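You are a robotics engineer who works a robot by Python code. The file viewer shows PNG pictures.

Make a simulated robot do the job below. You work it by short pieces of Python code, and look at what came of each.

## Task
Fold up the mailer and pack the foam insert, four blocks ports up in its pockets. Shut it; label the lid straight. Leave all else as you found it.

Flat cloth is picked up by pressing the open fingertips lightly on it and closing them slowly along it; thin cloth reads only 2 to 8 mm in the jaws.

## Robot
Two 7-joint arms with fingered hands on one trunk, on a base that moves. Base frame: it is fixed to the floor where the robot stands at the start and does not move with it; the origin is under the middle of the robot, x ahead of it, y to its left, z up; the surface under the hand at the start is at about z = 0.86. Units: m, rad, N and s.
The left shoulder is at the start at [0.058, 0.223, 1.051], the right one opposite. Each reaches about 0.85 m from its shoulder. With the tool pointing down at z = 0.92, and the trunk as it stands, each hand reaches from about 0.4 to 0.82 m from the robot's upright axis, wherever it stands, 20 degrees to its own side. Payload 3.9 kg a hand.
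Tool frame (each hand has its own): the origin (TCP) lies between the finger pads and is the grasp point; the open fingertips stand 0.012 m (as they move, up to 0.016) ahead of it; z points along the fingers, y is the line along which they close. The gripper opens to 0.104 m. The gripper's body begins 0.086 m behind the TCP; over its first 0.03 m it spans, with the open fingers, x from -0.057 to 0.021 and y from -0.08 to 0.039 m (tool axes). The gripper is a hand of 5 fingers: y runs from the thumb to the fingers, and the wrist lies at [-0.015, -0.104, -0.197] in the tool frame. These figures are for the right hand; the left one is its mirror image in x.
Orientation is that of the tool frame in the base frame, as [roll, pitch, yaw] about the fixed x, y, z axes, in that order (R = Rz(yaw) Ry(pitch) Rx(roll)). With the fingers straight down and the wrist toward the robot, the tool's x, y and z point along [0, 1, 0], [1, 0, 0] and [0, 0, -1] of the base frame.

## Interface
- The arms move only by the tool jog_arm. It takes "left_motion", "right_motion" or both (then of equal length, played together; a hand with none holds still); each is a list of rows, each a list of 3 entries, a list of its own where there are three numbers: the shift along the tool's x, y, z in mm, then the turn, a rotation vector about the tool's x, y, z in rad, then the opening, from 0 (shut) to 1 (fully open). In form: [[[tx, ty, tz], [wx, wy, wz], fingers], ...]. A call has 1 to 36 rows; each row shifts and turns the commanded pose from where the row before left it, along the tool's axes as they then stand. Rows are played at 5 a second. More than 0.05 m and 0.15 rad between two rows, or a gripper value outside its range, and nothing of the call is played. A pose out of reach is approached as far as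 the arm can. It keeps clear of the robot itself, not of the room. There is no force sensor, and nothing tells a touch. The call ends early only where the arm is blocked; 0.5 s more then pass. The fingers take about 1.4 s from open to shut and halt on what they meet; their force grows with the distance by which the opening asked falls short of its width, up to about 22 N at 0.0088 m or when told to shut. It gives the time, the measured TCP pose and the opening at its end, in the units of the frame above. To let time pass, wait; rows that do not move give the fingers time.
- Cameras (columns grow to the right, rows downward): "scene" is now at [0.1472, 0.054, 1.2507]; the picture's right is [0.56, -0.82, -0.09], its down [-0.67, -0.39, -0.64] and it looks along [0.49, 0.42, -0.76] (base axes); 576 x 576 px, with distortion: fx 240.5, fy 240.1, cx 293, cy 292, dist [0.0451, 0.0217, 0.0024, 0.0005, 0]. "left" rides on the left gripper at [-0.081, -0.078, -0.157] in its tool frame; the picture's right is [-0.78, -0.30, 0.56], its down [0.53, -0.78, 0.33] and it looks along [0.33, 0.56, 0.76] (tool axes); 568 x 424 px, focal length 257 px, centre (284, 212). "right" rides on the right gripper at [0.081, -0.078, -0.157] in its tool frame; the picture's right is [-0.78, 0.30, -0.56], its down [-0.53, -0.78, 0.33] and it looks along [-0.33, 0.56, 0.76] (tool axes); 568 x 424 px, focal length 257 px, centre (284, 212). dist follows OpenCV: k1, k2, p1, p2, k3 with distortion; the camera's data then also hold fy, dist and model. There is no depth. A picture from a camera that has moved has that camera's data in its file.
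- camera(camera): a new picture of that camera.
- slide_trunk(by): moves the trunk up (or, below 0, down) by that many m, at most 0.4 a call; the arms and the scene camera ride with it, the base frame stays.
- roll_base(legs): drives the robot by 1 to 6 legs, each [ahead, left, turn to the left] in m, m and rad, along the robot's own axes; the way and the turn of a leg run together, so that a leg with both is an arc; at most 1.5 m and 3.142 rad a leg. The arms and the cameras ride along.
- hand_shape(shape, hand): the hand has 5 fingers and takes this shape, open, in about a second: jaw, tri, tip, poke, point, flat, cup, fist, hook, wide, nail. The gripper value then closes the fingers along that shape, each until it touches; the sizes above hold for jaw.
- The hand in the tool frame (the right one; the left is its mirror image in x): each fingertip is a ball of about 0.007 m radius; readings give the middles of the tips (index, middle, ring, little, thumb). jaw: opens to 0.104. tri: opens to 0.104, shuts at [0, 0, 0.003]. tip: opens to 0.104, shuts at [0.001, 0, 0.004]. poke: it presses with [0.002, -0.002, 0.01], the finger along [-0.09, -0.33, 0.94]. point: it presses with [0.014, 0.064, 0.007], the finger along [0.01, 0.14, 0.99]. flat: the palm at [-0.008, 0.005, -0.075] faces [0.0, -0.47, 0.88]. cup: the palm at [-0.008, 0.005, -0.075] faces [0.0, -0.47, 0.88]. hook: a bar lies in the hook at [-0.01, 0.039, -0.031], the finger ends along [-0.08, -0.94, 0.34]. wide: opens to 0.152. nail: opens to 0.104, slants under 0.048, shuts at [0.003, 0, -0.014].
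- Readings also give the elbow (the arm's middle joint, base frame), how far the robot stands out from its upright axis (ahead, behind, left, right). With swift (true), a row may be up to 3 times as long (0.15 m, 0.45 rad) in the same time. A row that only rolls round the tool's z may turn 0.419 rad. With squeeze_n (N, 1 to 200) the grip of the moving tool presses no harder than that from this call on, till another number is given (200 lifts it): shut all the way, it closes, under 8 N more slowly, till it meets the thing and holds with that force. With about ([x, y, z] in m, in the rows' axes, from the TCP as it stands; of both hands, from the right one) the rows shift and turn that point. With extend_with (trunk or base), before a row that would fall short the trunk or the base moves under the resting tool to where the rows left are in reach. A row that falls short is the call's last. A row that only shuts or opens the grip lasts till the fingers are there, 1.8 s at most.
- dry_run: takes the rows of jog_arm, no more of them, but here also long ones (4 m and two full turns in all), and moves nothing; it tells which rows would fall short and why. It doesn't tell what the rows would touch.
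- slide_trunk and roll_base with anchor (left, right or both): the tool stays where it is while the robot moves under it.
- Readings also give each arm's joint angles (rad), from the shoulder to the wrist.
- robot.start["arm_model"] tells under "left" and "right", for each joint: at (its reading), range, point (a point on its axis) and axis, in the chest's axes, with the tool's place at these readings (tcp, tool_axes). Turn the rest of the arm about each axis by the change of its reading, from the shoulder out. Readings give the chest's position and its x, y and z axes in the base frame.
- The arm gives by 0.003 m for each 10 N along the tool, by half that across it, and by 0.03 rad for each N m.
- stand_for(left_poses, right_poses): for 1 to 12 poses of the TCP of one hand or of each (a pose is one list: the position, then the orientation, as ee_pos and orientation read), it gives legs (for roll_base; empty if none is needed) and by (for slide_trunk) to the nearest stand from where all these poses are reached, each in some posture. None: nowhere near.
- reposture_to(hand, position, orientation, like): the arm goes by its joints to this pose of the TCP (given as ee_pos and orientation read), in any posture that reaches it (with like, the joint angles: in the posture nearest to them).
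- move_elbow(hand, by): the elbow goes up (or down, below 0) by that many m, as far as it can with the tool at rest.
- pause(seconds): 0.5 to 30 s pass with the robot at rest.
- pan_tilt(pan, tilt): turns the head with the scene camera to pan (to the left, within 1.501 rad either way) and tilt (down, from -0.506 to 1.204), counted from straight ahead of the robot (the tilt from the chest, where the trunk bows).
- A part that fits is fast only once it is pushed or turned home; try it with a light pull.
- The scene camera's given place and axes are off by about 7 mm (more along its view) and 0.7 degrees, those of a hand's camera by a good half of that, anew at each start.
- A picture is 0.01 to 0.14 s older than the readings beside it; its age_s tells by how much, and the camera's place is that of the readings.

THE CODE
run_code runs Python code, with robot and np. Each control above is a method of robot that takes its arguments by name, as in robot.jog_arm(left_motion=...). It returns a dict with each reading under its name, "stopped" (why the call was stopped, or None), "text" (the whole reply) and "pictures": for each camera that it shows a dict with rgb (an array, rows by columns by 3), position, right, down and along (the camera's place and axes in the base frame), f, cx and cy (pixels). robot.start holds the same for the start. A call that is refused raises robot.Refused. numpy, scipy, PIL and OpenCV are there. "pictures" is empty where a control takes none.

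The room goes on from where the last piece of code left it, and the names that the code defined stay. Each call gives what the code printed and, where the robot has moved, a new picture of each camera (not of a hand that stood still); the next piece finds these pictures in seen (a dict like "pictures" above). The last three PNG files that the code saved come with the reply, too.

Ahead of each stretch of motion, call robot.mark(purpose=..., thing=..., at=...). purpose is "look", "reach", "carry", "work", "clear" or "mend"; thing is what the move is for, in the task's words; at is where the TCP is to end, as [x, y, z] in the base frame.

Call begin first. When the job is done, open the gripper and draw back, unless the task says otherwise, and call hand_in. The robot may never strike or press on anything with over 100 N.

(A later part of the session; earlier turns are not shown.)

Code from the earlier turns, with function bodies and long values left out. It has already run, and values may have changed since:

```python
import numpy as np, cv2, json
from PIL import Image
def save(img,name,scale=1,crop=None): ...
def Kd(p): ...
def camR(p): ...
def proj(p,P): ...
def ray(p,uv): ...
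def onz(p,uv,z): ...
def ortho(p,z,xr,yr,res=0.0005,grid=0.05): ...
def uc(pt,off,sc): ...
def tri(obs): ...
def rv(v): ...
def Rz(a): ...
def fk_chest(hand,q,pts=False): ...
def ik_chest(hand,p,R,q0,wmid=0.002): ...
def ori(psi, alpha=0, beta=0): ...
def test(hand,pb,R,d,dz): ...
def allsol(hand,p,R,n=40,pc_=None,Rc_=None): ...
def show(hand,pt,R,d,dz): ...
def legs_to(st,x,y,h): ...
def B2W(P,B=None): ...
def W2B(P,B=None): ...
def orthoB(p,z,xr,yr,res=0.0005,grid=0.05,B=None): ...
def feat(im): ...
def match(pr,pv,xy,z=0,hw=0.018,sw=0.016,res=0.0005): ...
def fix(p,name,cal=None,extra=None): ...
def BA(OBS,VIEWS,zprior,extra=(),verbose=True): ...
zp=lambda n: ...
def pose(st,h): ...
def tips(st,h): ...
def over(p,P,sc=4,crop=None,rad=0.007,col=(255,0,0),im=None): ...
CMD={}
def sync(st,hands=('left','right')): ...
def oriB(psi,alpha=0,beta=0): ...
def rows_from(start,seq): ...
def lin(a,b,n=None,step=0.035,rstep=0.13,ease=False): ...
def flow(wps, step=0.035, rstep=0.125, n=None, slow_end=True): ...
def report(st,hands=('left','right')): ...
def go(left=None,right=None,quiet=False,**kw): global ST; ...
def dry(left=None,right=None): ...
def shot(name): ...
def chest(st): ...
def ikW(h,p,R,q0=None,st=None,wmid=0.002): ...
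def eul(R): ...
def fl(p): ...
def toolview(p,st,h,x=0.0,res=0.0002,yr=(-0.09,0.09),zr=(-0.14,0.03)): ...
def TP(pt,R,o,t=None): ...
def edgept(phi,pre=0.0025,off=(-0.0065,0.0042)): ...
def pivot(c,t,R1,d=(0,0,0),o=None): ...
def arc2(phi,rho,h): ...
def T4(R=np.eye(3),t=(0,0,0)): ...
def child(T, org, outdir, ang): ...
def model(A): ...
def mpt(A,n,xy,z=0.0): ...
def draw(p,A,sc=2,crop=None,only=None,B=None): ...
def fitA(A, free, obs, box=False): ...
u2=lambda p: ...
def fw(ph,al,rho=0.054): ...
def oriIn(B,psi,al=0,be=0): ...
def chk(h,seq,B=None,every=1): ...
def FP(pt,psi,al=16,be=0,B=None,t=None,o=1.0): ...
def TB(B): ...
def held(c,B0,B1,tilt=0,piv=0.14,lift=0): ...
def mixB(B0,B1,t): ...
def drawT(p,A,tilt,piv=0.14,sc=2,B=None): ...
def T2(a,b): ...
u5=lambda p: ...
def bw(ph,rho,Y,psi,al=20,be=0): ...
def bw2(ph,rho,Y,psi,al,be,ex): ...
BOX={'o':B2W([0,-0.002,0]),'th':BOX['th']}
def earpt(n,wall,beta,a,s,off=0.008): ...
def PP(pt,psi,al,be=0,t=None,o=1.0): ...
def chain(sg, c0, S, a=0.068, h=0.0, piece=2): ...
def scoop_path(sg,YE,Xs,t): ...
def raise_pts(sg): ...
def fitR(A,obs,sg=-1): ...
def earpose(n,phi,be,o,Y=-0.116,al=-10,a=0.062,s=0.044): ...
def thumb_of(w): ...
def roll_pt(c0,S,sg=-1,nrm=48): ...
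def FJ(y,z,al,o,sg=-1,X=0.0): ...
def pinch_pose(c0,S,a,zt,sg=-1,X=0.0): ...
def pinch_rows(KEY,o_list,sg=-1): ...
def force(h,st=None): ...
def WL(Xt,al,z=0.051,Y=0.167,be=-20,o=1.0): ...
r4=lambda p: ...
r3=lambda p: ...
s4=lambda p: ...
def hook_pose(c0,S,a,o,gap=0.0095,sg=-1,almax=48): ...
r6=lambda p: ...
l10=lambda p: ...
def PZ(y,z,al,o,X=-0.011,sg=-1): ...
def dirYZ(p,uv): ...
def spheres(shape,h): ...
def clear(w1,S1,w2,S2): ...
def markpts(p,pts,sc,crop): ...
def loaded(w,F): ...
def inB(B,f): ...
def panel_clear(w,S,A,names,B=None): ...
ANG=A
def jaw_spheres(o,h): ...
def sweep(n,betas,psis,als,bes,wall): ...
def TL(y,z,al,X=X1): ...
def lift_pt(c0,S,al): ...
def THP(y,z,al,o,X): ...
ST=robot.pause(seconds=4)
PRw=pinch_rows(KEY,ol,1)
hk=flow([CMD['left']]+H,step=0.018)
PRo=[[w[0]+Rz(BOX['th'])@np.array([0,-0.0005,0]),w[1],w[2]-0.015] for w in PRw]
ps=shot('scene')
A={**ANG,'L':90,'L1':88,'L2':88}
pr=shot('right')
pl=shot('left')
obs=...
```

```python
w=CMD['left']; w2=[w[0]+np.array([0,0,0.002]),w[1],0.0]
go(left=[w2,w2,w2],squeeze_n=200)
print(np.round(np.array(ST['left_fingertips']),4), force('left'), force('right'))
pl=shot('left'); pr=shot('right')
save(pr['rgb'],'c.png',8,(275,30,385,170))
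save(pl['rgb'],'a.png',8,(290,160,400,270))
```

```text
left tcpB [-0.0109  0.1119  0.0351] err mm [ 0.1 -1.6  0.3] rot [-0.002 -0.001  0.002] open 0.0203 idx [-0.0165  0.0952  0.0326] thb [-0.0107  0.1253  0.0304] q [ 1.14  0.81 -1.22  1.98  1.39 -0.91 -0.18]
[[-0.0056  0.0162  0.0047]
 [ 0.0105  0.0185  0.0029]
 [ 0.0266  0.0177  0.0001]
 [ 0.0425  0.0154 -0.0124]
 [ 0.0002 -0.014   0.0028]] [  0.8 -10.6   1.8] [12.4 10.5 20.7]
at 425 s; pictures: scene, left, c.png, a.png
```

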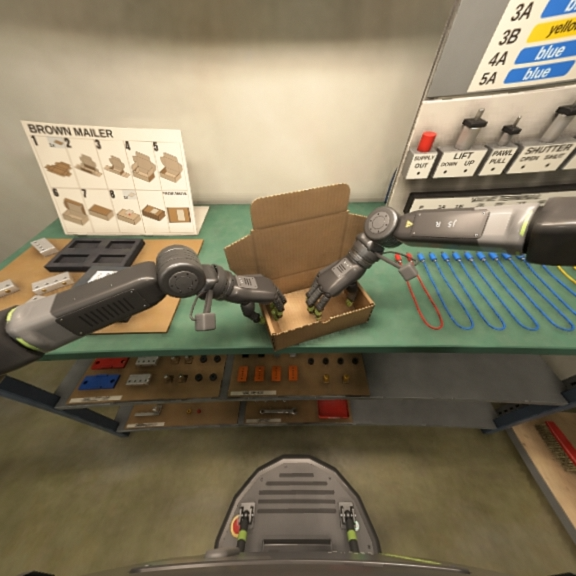

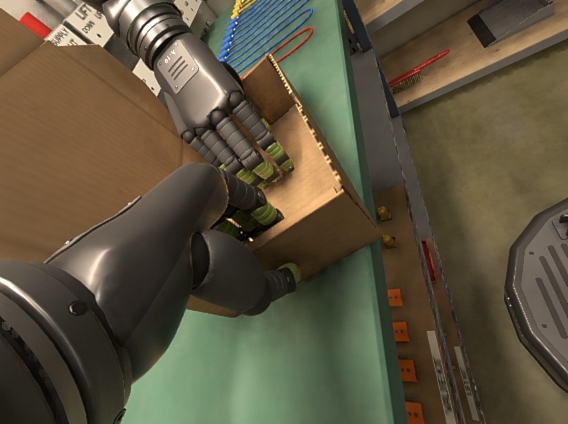

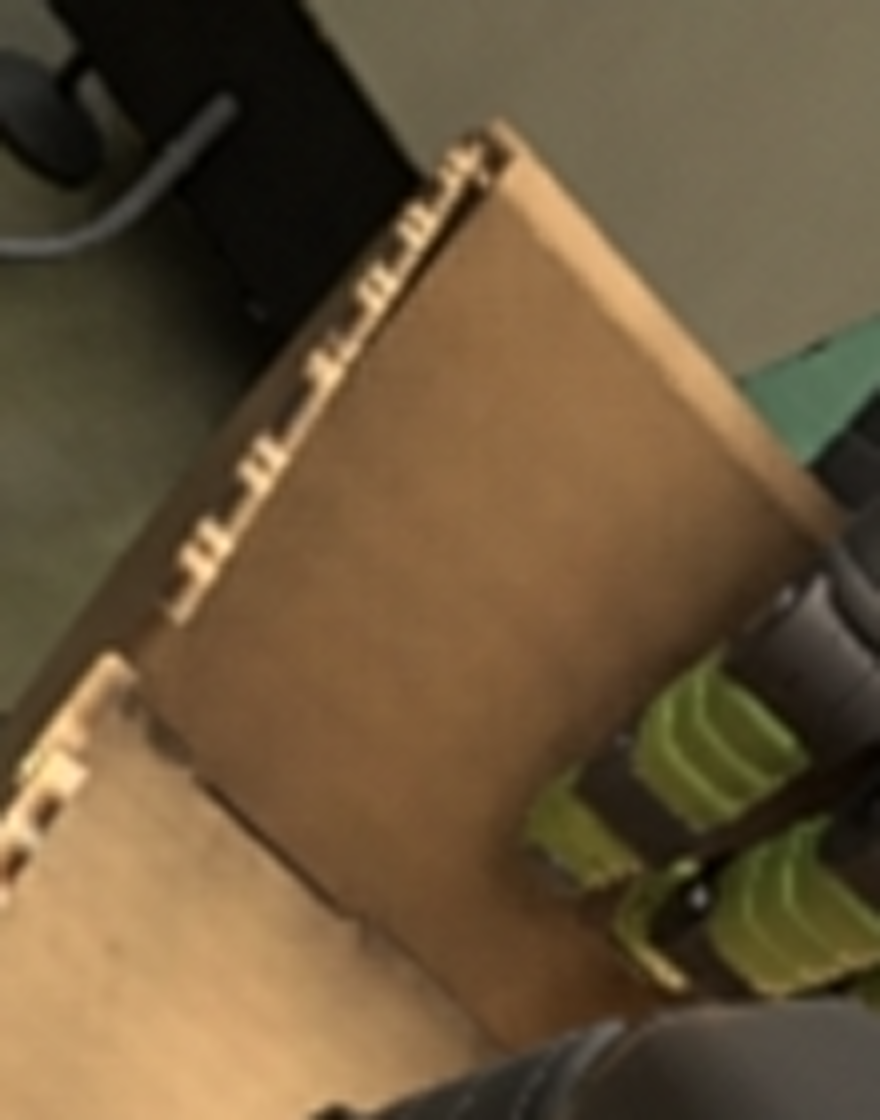

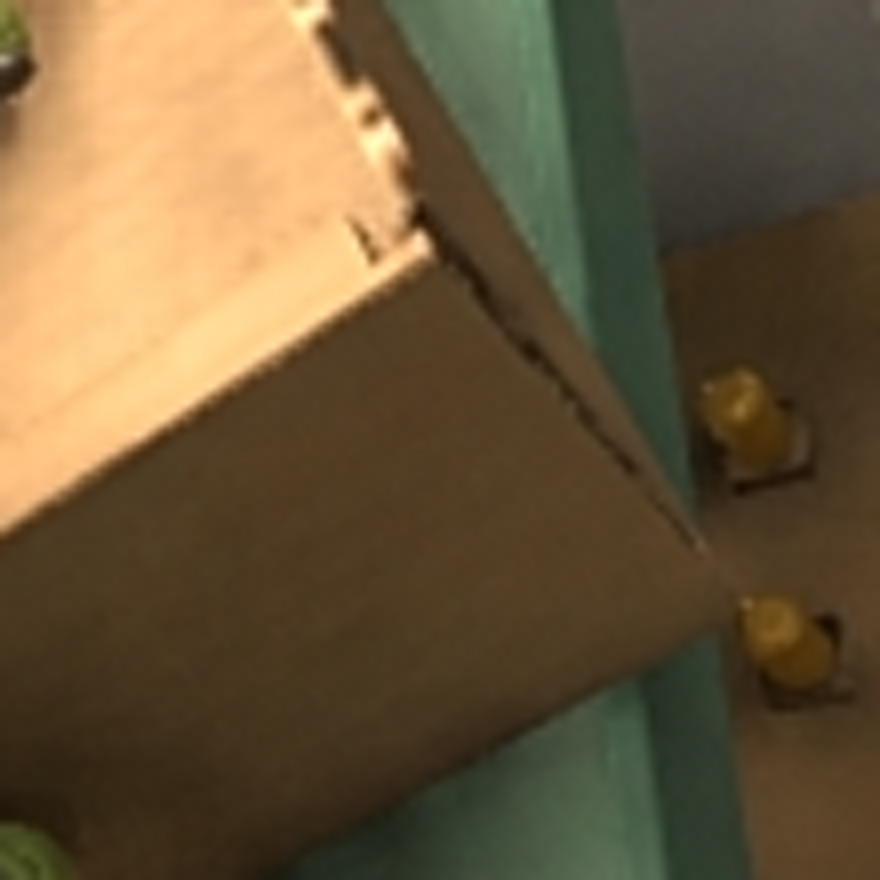

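```python
w=CMD['left']; th_=np.array([0,-0.014,0.003]); c_=w[0]+w[1]@th_
sq=[]
for al,dy in((10.5,0.0003),(13.5,0.0006),(13.5,0.0006),(13.5,0.0006)):
    R=oriB(-90,al); sq.append([c_-R@th_+Rz(BOX['th'])@np.array([0,dy,0]),R,0.0])
go(left=sq)
print(np.round(np.array(ST['left_fingertips']),4), force('left'), force('right'))
pl=shot('left'); pr=shot('right')
save(pr['rgb'],'c.png',8,(275,30,385,170))
save(pl['rgb'],'a.png',8,(290,160,400,270))
```

```text
left tcpB [-0.0115  0.114   0.0366] err mm [-0.5 -0.6  0.5] rot [ 0.006  0.005 -0.004] open 0.0195 idx [-0.0168  0.0966  0.0372] thb [-0.0111  0.1267  0.0325] q [ 1.08  0.86 -1.19  1.99  1.44 -0.81 -0.26]
[[-0.0052  0.0171  0.0034]
 [ 0.0111  0.0187  0.0039]
 [ 0.0266  0.0177  0.0001]
 [ 0.0431  0.0158 -0.0116]
 [ 0.0004 -0.0133  0.0011]] [-3.4 -4.   2.2] [12.   9.9 20.7]
at 426 s; pictures: scene, left, c.png, a.png
```

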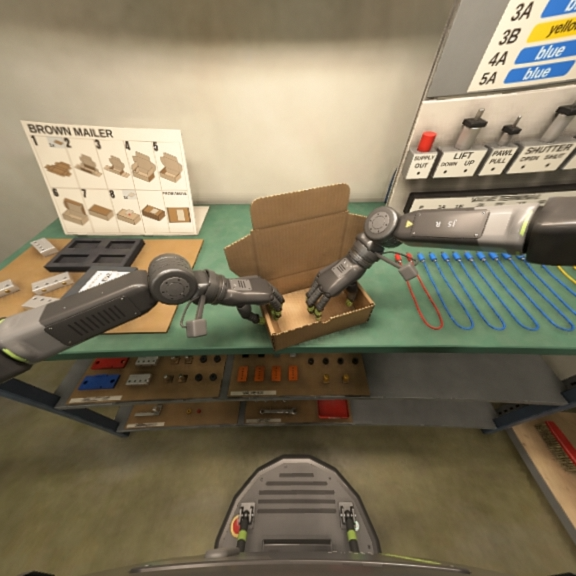

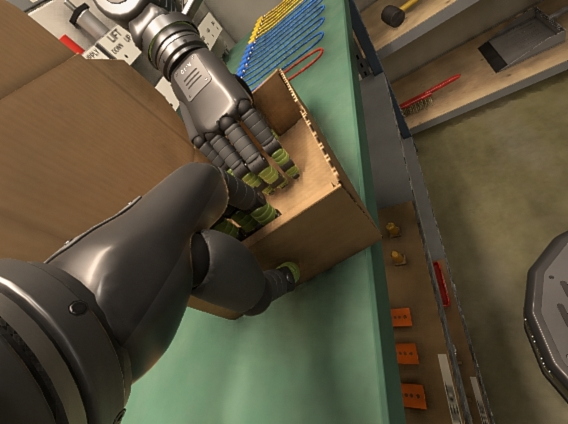

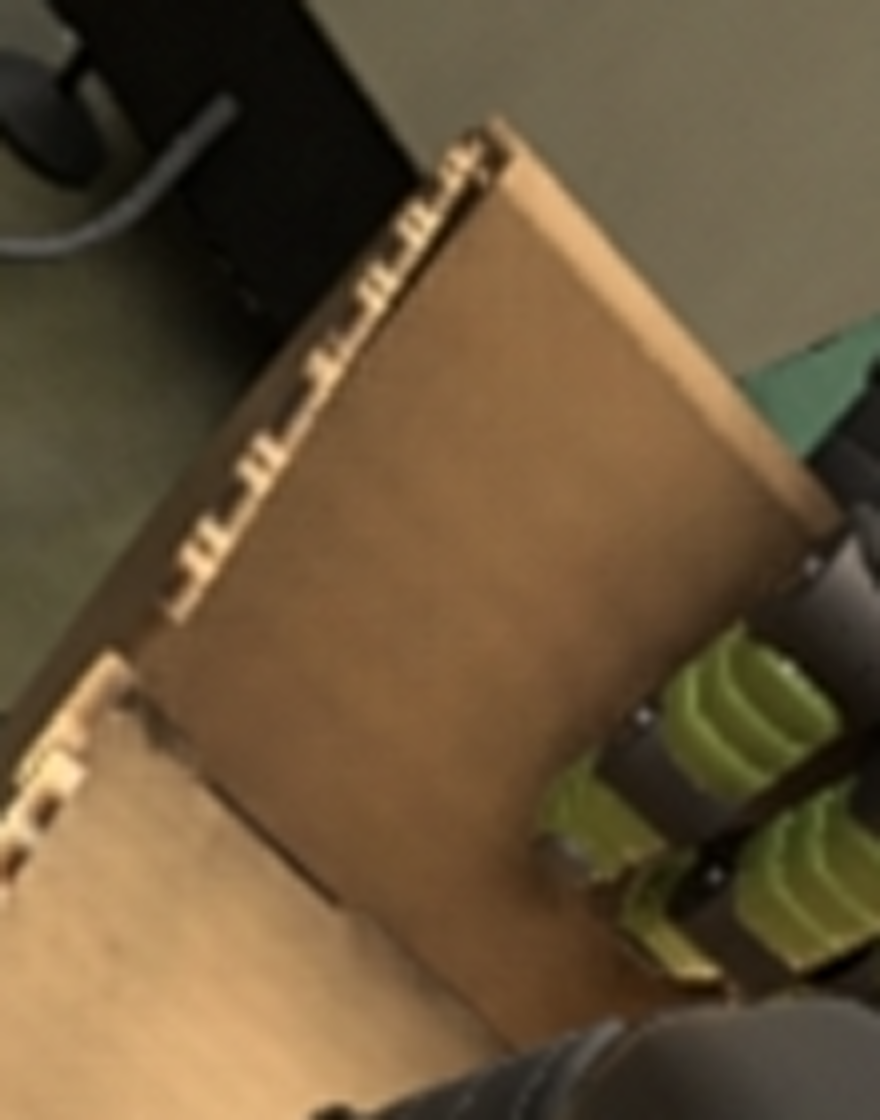

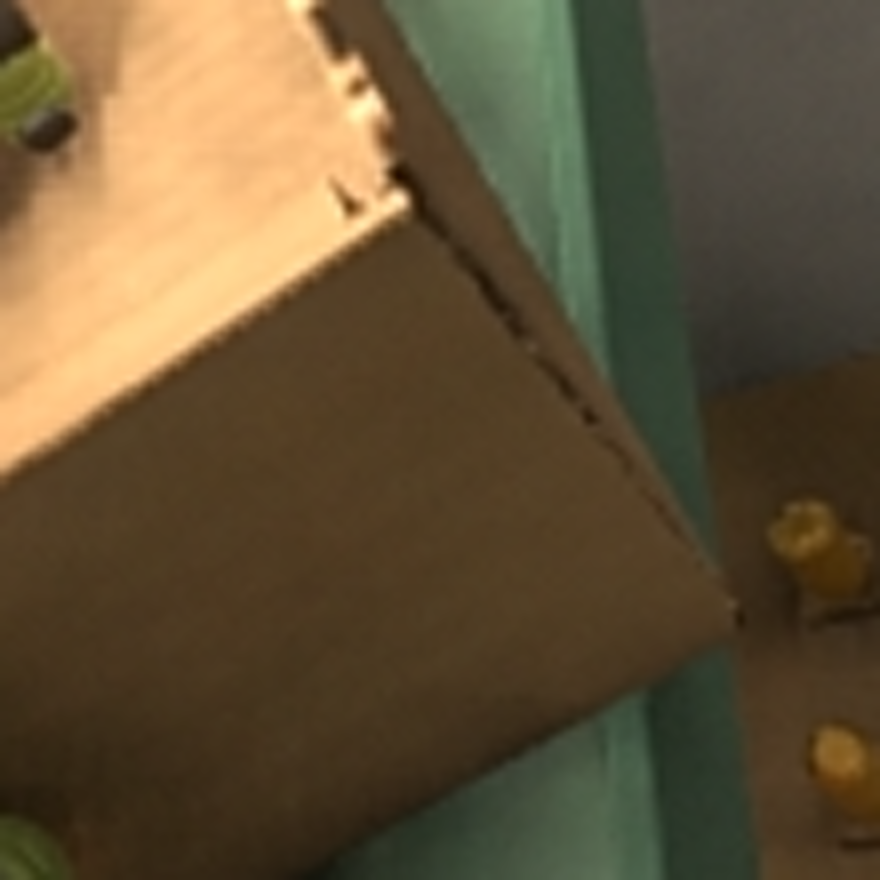

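```python
for i in range(2):
    ST=robot.pause(seconds=4); print(ST['left_opening'],np.round(np.array(ST['left_fingertips'])[:,1],4))
report(ST)
pl=shot('left'); pr=shot('right'); ps=shot('scene')
save(pr['rgb'],'c.png',6,(270,25,450,205))
save(ps['rgb'],'a.png',10,(240,270,320,360))
```

```text
0.0183 [ 0.0166  0.0158  0.017   0.0148 -0.0132]
0.0159 [ 0.0129  0.0137  0.0144  0.0148 -0.0124]
left tcpB [-0.0104  0.1143  0.0366] err mm [ 0.6 -0.3  0.5] rot [ 0.002  0.003 -0.   ] open 0.0159 idx [-0.0148  0.1011  0.037 ] thb [-0.0106  0.1259  0.032 ] q [ 1.08  0.86 -1.19  1.99  1.44 -0.81 -0.26]
right tcpB [-0.0219 -0.0516  0.0137] err mm [1.9 1.5 6.2] rot [ 0.002 -0.002  0.004] open 0.0777 idx [-0.0304 -0.0071  0.0105] thb [-0.0194 -0.097   0.0111] q [ 1.75  0.54 -2.06  1.41 -0.66  1.02  1.63]
at 434 s; pictures: scene, left, c.png, a.png
```

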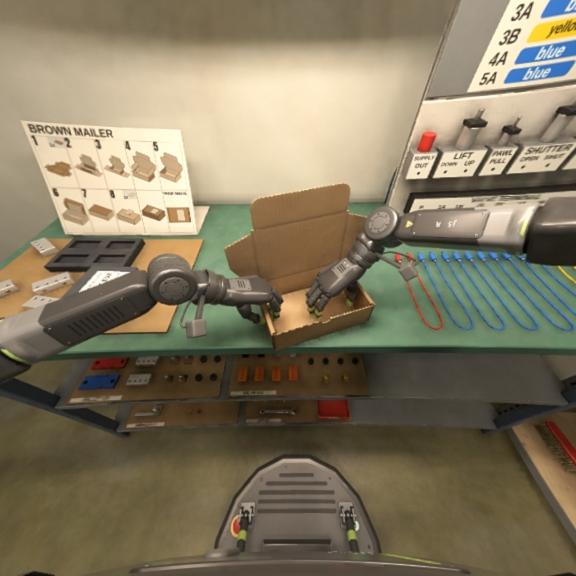

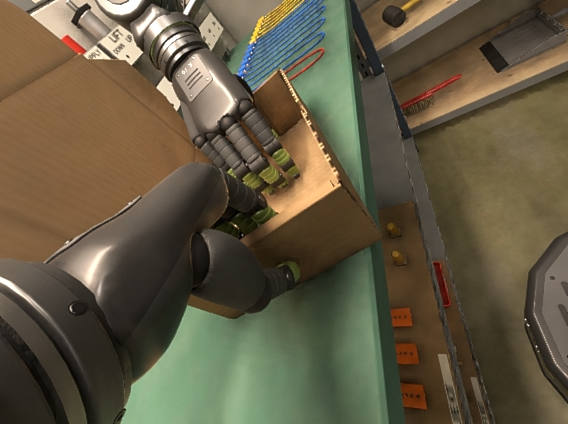

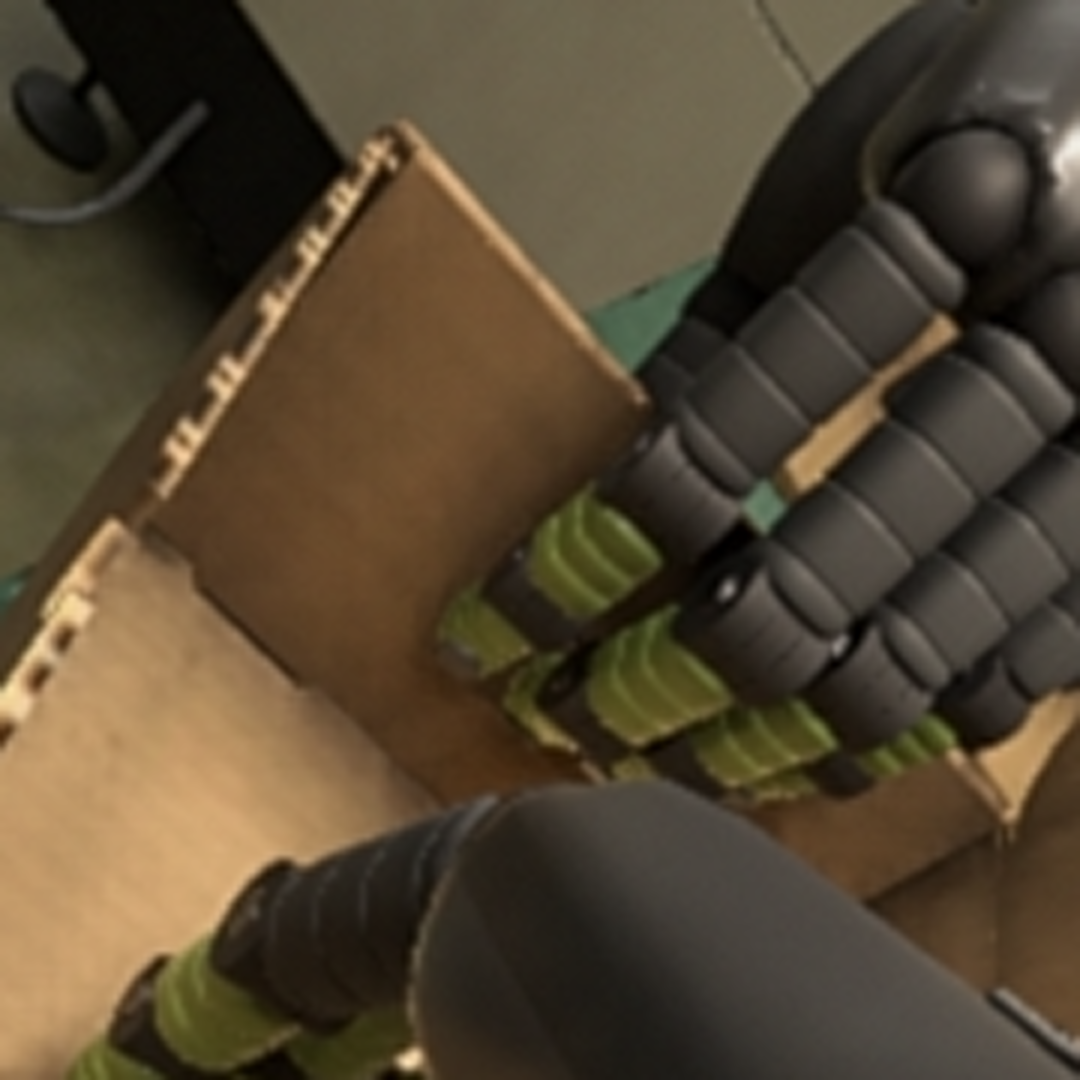

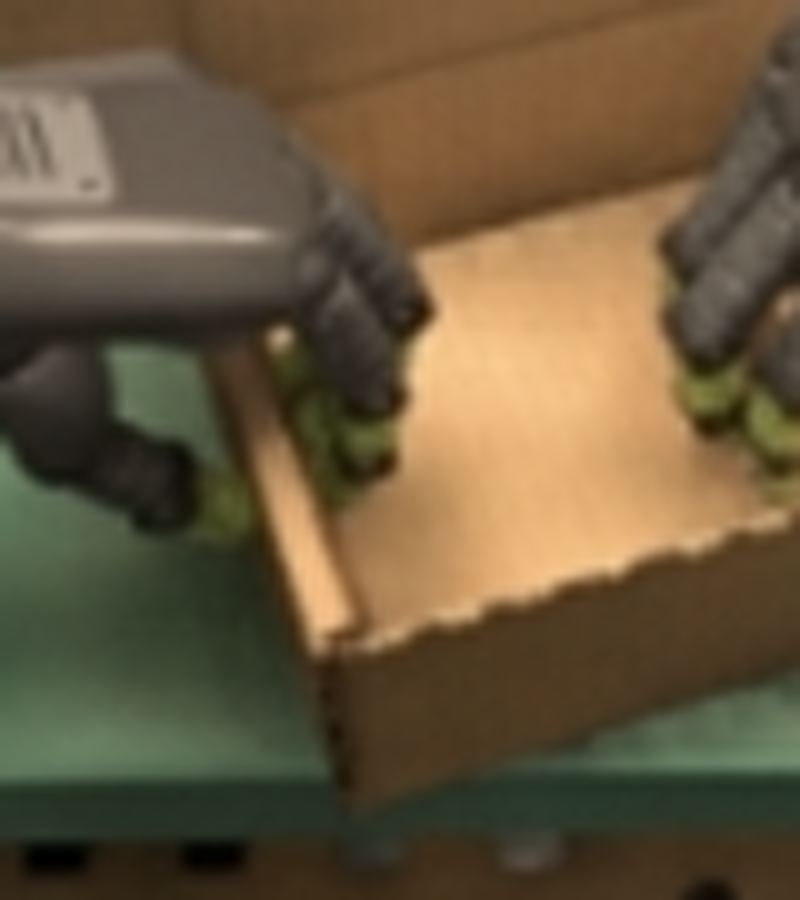

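```python
for i in range(3):
    ST=robot.pause(seconds=2); print(ST['left_opening'],np.round(np.array(ST['left_fingertips'])[:,1],4))
    if ST['left_opening']<0.0112: break
report(ST)
pl=shot('left'); pr=shot('right'); ps=shot('scene')
save(pr['rgb'],'c.png',6,(270,25,450,205))
save(pl['rgb'],'a.png',8,(290,160,400,270))
```

```text
0.0151 [ 0.0129  0.0128  0.014   0.0136 -0.0124]
0.0147 [ 0.0113  0.0128  0.014   0.0137 -0.0124]
0.0121 [ 0.0116  0.0121  0.014   0.0137 -0.011 ]
left tcpB [-0.0118  0.1152  0.0368] err mm [-0.8  0.6  0.7] rot [ 0.002  0.003 -0.   ] open 0.0121 idx [-0.0181  0.1033  0.0368] thb [-0.0119  0.1256  0.0328] q [ 1.08  0.86 -1.19  1.99  1.44 -0.81 -0.26]
right tcpB [-0.0219 -0.0515  0.0136] err mm [1.8 1.7 6.1] rot [ 0.002 -0.002  0.006] open 0.0776 idx [-0.0305 -0.007   0.0104] thb [-0.0187 -0.0986  0.0105] q [ 1.75  0.54 -2.06  1.41 -0.66  1.02  1.63]
at 440 s; pictures: scene, left, c.png, a.png
```

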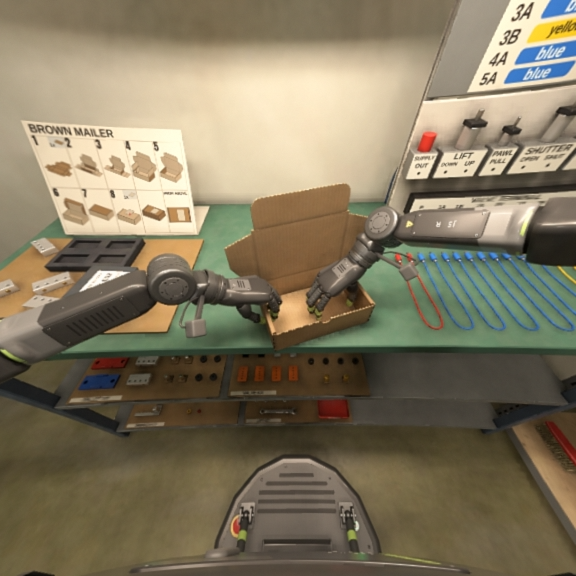

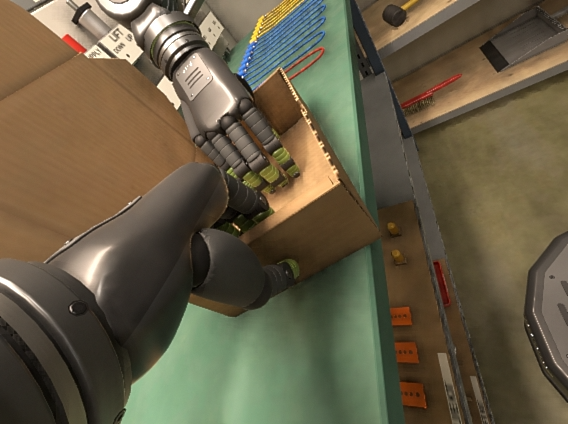

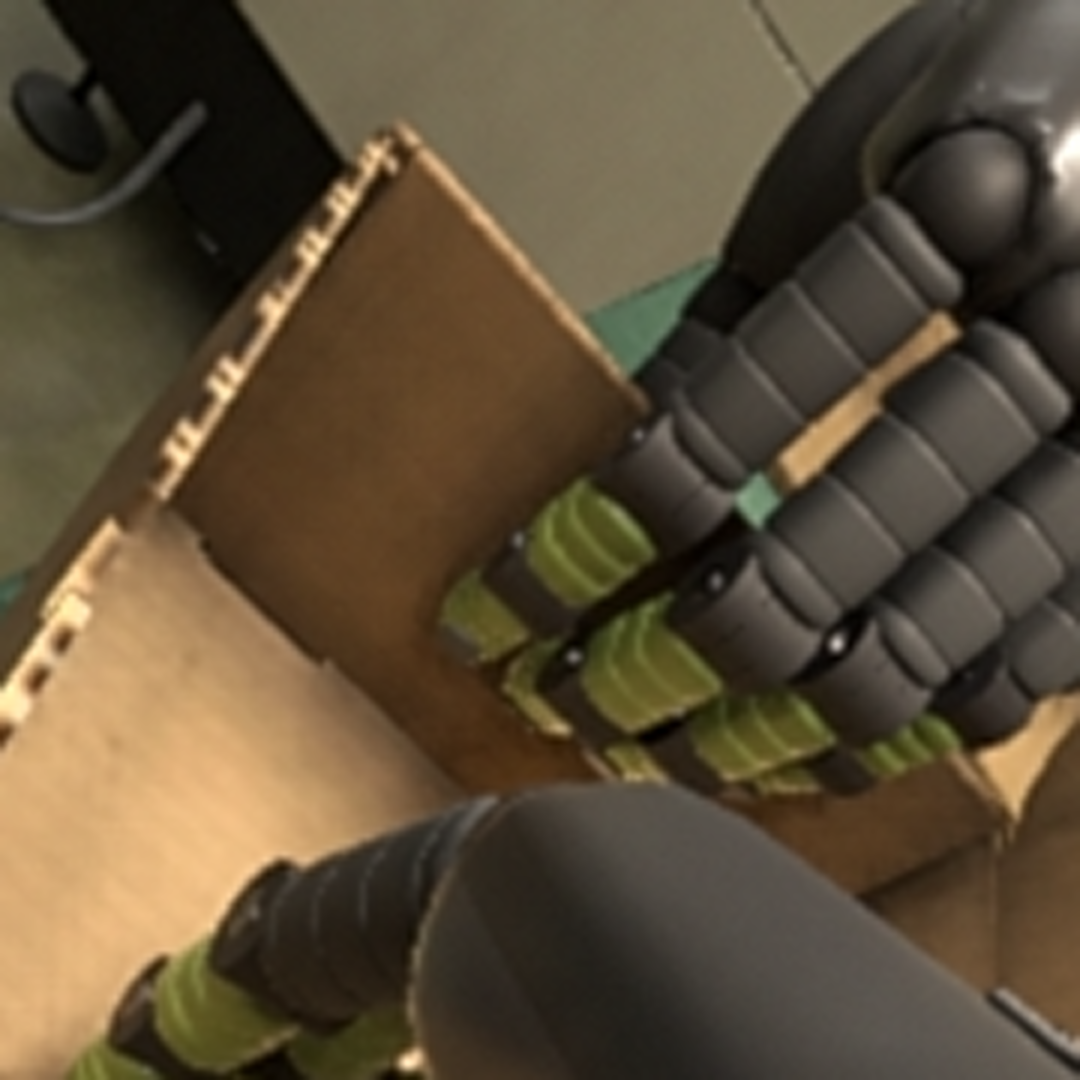

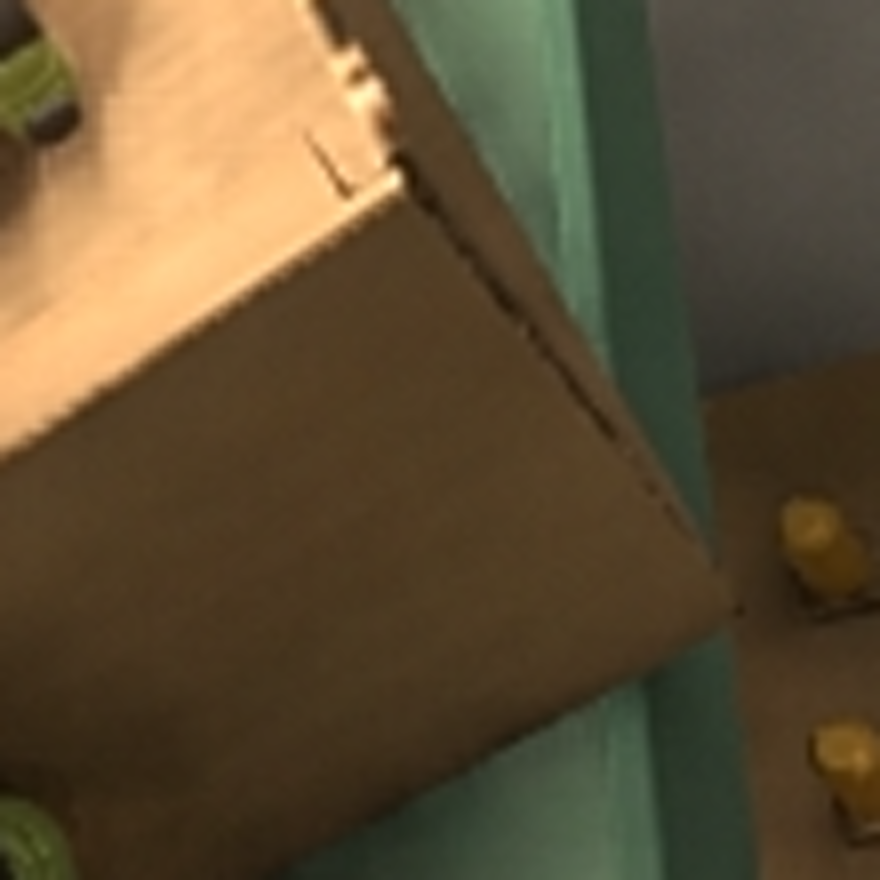

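```python
for uv in [(208,562),(315,665),(160,505),(460,792)]:
    c=W2B(pr['position']); d=np.array(ray(pr,np.array(uc(uv,(270,25),6)))).reshape(-1)[-3:]@Rz(BOX['th']); print(uv,c+d*(0.0035-c[2])/d[2])
# slot as seen earlier by the same camera pose
for uv in [(295,463),(374,541)]:
    d=np.array(ray(pr,np.array(uc(uv,(230,0),4)))).reshape(-1)[-3:]@Rz(BOX['th']); print('slot',uv,c+d*(0.0035-c[2])/d[2])
```

```text
(208, 562) [-0.0525  0.1086  0.0035]
(315, 665) [-0.0253  0.1085  0.0035]
(160, 505) [-0.0653  0.1111  0.0035]
(460, 792) [0.0133 0.1114 0.0035]
slot (295, 463) [-0.0549  0.1114  0.0035]
slot (374, 541) [-0.0244  0.1106  0.0035]
at 440 s; pictures: none, as the robot has not moved
```

```python
PKR=np.array([0.0018,0.0002,0.0027]); SRp=spheres('poke','right')
wl=list(pose(ST,'left'))+[0.1]; SLn=jaw_spheres(0.09,'left')
A={**ANG,'L':90,'L1':90,'L2':90}
res=[]
for X in(-0.06,-0.054):
  for psi in(10,18,30,45,60):
    for al in(19,26,33):
        for be in(0,8,16):
            w=PP((X,0.111,0.080),psi,al,be,PKR)
            q,e,W=ikW('right',w[0],w[1],np.array([1.0,0.5,-1.0,1.9,0,0.5,0.5]))
            fd=Rz(BOX['th']).T@w[1]@np.array([-0.09,-0.33,0.94])
            res.append((X,psi,al,be,round(clear(w,SRp,wl,SLn),4),round(e,4),np.round(fd,2),np.round(q,2)))
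for r_ in res:
    if r_[4]>0.004 and r_[5]<0.002: print(r_)
print([ (j['range']) for j in robot.start['arm_model']['right']['joints']] if 'joints' in robot.start['arm_model']['right'] else robot.start['arm_model']['right'])
```

```text
(-0.06, 10, 26, 0, np.float64(0.0066), np.float64(0.0), array([ 0.13, -0.07, -0.99]), array([ 0.9 ,  0.41, -1.26,  2.37,  0.06, -1.49,  1.03]))
(-0.06, 10, 26, 8, np.float64(0.0055), np.float64(0.0), array([ 0.11,  0.07, -0.99]), array([ 0.88,  0.47, -1.23,  2.37,  0.12, -1.38,  1.13]))
(-0.06, 10, 26, 16, np.float64(0.0053), np.float64(0.0), array([ 0.08,  0.2 , -0.98]), array([ 0.81,  0.51, -1.15,  2.37,  0.16, -1.26,  1.18]))
(-0.06, 10, 33, 0, np.float64(0.0114), np.float64(0.0), array([ 0.25, -0.05, -0.97]), array([ 0.49,  0.3 , -1.  ,  2.39, -0.17, -1.34,  0.68]))
(-0.06, 10, 33, 8, np.float64(0.0105), np.float64(0.0), array([ 0.22,  0.09, -0.97]), array([ 0.52,  0.38, -1.01,  2.39, -0.09, -1.27,  0.86]))
(-0.06, 10, 33, 16, np.float64(0.0103), np.float64(0.0), array([ 0.2 ,  0.22, -0.96]), array([ 0.53,  0.44, -0.99,  2.39, -0.03, -1.18,  0.99]))
(-0.06, 18, 26, 0, np.float64(0.0059), np.float64(0.0), array([ 0.14, -0.05, -0.99]), array([ 0.96,  0.5 , -1.27,  2.37,  0.19, -1.3 ,  0.99]))
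(-0.06, 18, 33, 0, np.float64(0.0105), np.float64(0.0), array([ 0.25, -0.01, -0.97]), array([ 0.64,  0.46, -1.07,  2.39,  0.02, -1.2 ,  0.77]))
(-0.06, 18, 33, 8, np.float64(0.0087), np.float64(0.0), array([ 0.21,  0.12, -0.97]), array([ 0.64,  0.51, -1.05,  2.38,  0.09, -1.11,  0.88]))
(-0.06, 18, 33, 16, np.float64(0.0077), np.float64(0.0), array([ 0.17,  0.24, -0.96]), array([ 0.61,  0.54, -1.  ,  2.36,  0.16, -1.02,  0.96]))
(-0.06, 30, 26, 0, np.float64(0.0051), np.float64(0.0), array([ 0.14, -0.02, -0.99]), array([ 0.93,  0.59, -1.18,  2.32,  0.42, -1.05,  0.75]))
(-0.06, 30, 33, 0, np.float64(0.0094), np.float64(0.0), array([ 0.25,  0.04, -0.97]), array([ 0.71,  0.59, -1.05,  2.34,  0.3 , -0.94,  0.64]))
(-0.06, 30, 33, 8, np.float64(0.0063), np.float64(0.0), array([ 0.18,  0.16, -0.97]), array([ 0.69,  0.61, -1.  ,  2.32,  0.4 , -0.87,  0.69]))
(-0.054, 10, 33, 0, np.float64(0.0059), np.float64(0.0), array([ 0.25, -0.05, -0.97]), array([ 0.52,  0.31, -1.01,  2.37, -0.15, -1.34,  0.7 ]))
(-0.054, 10, 33, 8, np.float64(0.005), np.float64(0.0), array([ 0.22,  0.09, -0.97]), array([ 0.55,  0.38, -1.02,  2.38, -0.08, -1.26,  0.87]))
(-0.054, 10, 33, 16, np.float64(0.0045), np.float64(0.0), array([ 0.2 ,  0.22, -0.96]), array([ 0.55,  0.44, -1.  ,  2.37, -0.02, -1.17,  1.01]))
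(-0.054, 18, 33, 0, np.float64(0.0051), np.float64(0.0), array([ 0.25, -0.01, -0.97]), array([ 0.66,  0.46, -1.07,  2.37,  0.03, -1.19,  0.78]))
{'at': [1.87221, 0.28763, -1.24128, 2.01027, -1.96332, 1.91271, -1.56975], 'range': [[-1.15192, 2.96706], [-0.40143, 2.56563], [-2.56563, 2.56563], [0.03491, 2.51327], [-2.86234, 2.86234], [-2.00713, 2.00713], [-3.00197, 3.00197]], 'point': [[0.0389, -0.1558, 0.0002], [0.0389, -0.2253, 0.0], [0.1289, -0.2532, 0.028], [0.342, -0.3002, 0.1012], [0.3362, -0.2065, 0.1322], [0.2858, -0.013, 0.1799], [0.3258, -0.0128, 0.1422]], 'axis': [[0.0004, -1.0, -0.0021], [0.2979, 0.0021, -0.9546], [0.9155, -0.284, 0.285], [-0.3694, -0.3122, 0.8753], [-0.2451, 0.9413, 0.2323], [-0.6869, 0.0005, -0.7268], [0.7268, 0.0026, -0.6869]], 'slides': [False, False, False, False, False, False, False], 'tcp': [0.4218, 0.0026, 0.003], 'tool_axes': [[-0.0007, 1.0, 0.003], [0.9859, 0.0002, 0.167], [0.167, 0.0031, -0.9859]]}
at 440 s; pictures: none, as the robot has not moved
```

```python
def WB(pt,psi,al,o,be=0): return [B2W(pt),oriB(psi,al,be),o]
r1=flow([CMD['right'],WB((-0.024,-0.050,0.05),89,1,0.68),WB((-0.035,-0.04,0.105),78,9,0.45),WB((-0.062,-0.005,0.13),52,23,0.25,2),WB((-0.078,0.04,0.122),32,32,0.15,4)],step=0.035)
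print(len(r1),[round(clear(w,jaw_spheres(w[2],'right'),wl,SLn),3) for w in r1])
print([min(panel_clear(w,jaw_spheres(w[2],'right'),A,['F','R2','R1','LID','DR','B']).items(),key=lambda k:k[1]) for w in r1])
pk=lambda z,X=-0.06,Y=0.1105: PP((X,Y,z),27,33,4,PKR,r1[-1][2])
r2=flow([r1[-1],PP((-0.068,0.09,0.108),28,33,4,PKR,r1[-1][2]),pk(0.095),pk(0.089)],step=0.025)
print([round(clear(w,SRp,wl,SLn),4) for w in r2+[pk(0.079)]])
dry(right=r1+r2); chk('right',r1+r2,every=3)
```

```text
12 [np.float64(0.068), np.float64(0.07), np.float64(0.082), np.float64(0.087), np.float64(0.087), np.float64(0.085), np.float64(0.081), np.float64(0.077), np.float64(0.07), np.float64(0.061), np.float64(0.054), np.float64(0.049)]
[('R2', 0.002), ('R2', 0.0112), ('R2', 0.0288), ('F', 0.0365), ('F', 0.0366), ('F', 0.0379), ('F', 0.0391), ('F', 0.0392), ('F', 0.0385), ('F', 0.0364), ('F', 0.0339), ('F', 0.032)]
[np.float64(0.046), np.float64(0.0303), np.float64(0.0184), np.float64(0.0133), np.float64(0.0126), np.float64(0.0078)]
every row is in reach
right fingertips at the last pose, as now bent (base frame): [[0.386, -0.057, 0.971], [0.401, -0.066, 0.971], [0.415, -0.075, 0.972], [0.426, -0.089, 0.984], [0.35, -0.126, 0.922]]
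0 [ 1.48  0.62 -1.55  1.44 -1.06  1.23  1.9 ] e0.0000 el [-0.25 -0.4   0.25] wr [-0.02 -0.2   0.23]
3 [ 1.58  0.8  -1.55  1.68 -0.95  1.02  2.17] e0.0000 el [-0.28 -0.45  0.29] wr [-0.07 -0.23  0.28]
6 [ 1.76  0.96 -1.79  1.98 -0.97  0.55  2.46] e0.0000 el [-0.32 -0.48  0.32] wr [-0.14 -0.24  0.28]
9 [ 1.12  1.   -1.16  2.29  1.08 -0.6   0.35] e0.0000 el [-0.35 -0.49  0.21] wr [-0.22 -0.22  0.25]
12 [ 0.81  0.82 -0.95  2.41  0.61 -0.84  0.65] e0.0000 el [-0.35 -0.45  0.13] wr [-0.27 -0.18  0.23]
15 [ 0.78  0.59 -1.07  2.37  0.3  -0.99  0.78] e0.0000 el [-0.33 -0.39  0.09] wr [-0.28 -0.12  0.21]
16 [ 0.74  0.59 -1.06  2.36  0.28 -0.98  0.76] e0.0000 el [-0.33 -0.39  0.08] wr [-0.28 -0.12  0.2 ]
at 440 s; pictures: scene
```

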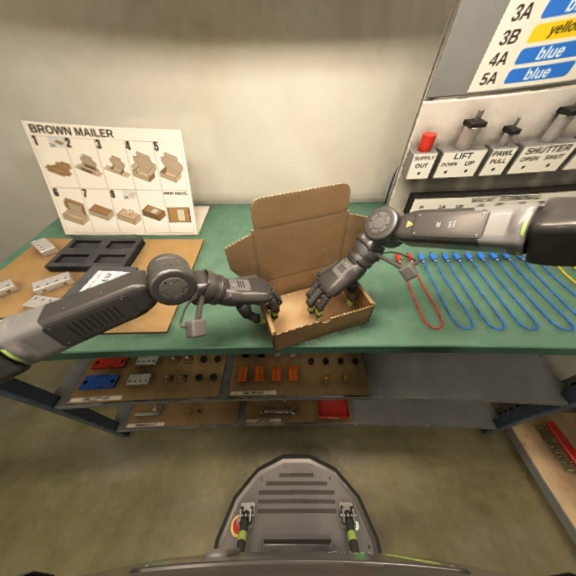

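```python
ST=robot.pause(seconds=3); print(ST['left_opening'],np.round(np.array(ST['left_fingertips'])[:,1],4))
pl=shot('left'); pr=shot('right')
save(pr['rgb'],'c.png',6,(270,25,450,205))
save(pl['rgb'],'a.png',8,(290,160,400,270))
```

```text
0.0108 [ 0.0092  0.0099  0.0107  0.0117 -0.0103]
at 443 s; pictures: scene, c.png, a.png
```

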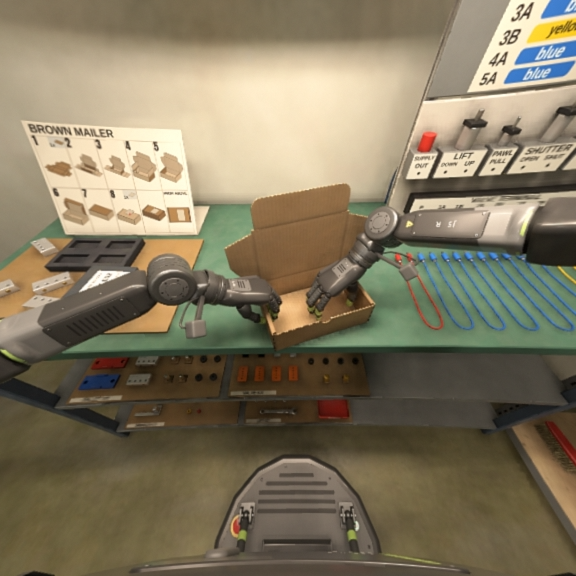

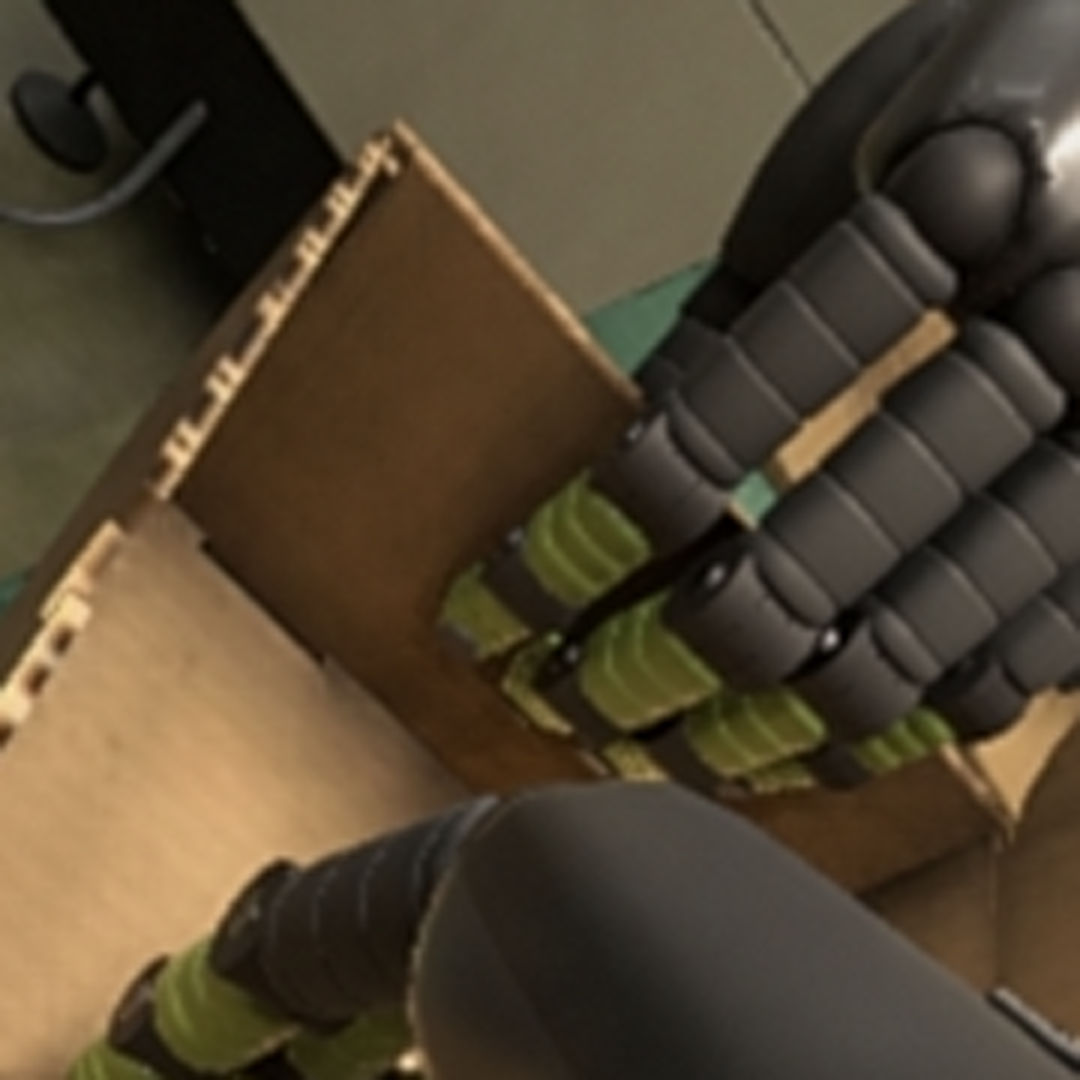

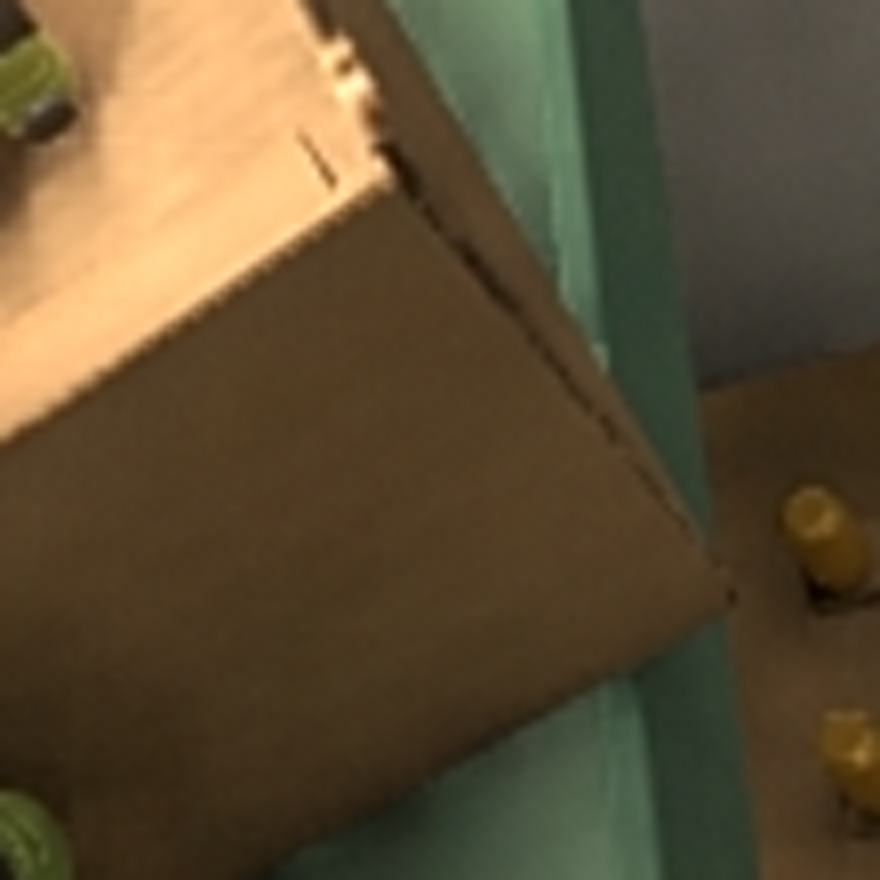

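```python
robot.mark(purpose='reach',thing='mailer left side wall top',at=[float(v) for v in r2[-1][0]])
go(right=r1)
ST=robot.hand_shape(shape='poke',hand='right'); CMD['right'][2]=1.0
print(np.round(np.array(ST['right_fingertips']),4))
for w in r2: w[2]=1.0
go(right=r2)
print(np.round(np.array(ST['right_fingertips'])[0],4), W2B(tips(ST,'right'))[0], force('right'))
pl=shot('left'); pr=shot('right'); ps=shot('scene')
save(pl['rgb'],'a.png',7,(260,130,400,270)); save(pr['rgb'],'c.png',4,(180,130,400,350))
```

```text
right tcpB [-0.0775  0.0389  0.1191] err mm [ 0.5 -1.1 -2.9] rot [-0.     0.001 -0.003] open 0.0158 idx [-0.0679  0.0518  0.1237] thb [-0.0881  0.0329  0.1083] q [ 2.17  0.74 -2.46  2.4  -0.39 -0.57  2.24]
[[ 0.0022  0.0006  0.0028]
 [-0.0084 -0.0033 -0.0444]
 [-0.0248 -0.0073 -0.0516]
 [-0.038  -0.0083 -0.0549]
 [ 0.0133  0.0013 -0.0365]]
right tcpB [-0.0596  0.1084  0.0898] err mm [ 0.9  0.4 -1.2] rot [-0.001  0.001 -0.   ] open 0.0 idx [-0.0589  0.1114  0.0879] thb [-0.0825  0.1007  0.123 ] q [ 1.87  0.51 -2.23  2.36 -0.18 -0.92  2.05]
[0.0022 0.0006 0.0028] [-0.0589  0.1114  0.0879] [ 3.9  1.3 -3.7]
at 451 s; pictures: scene, right, left, a.png, c.png
```

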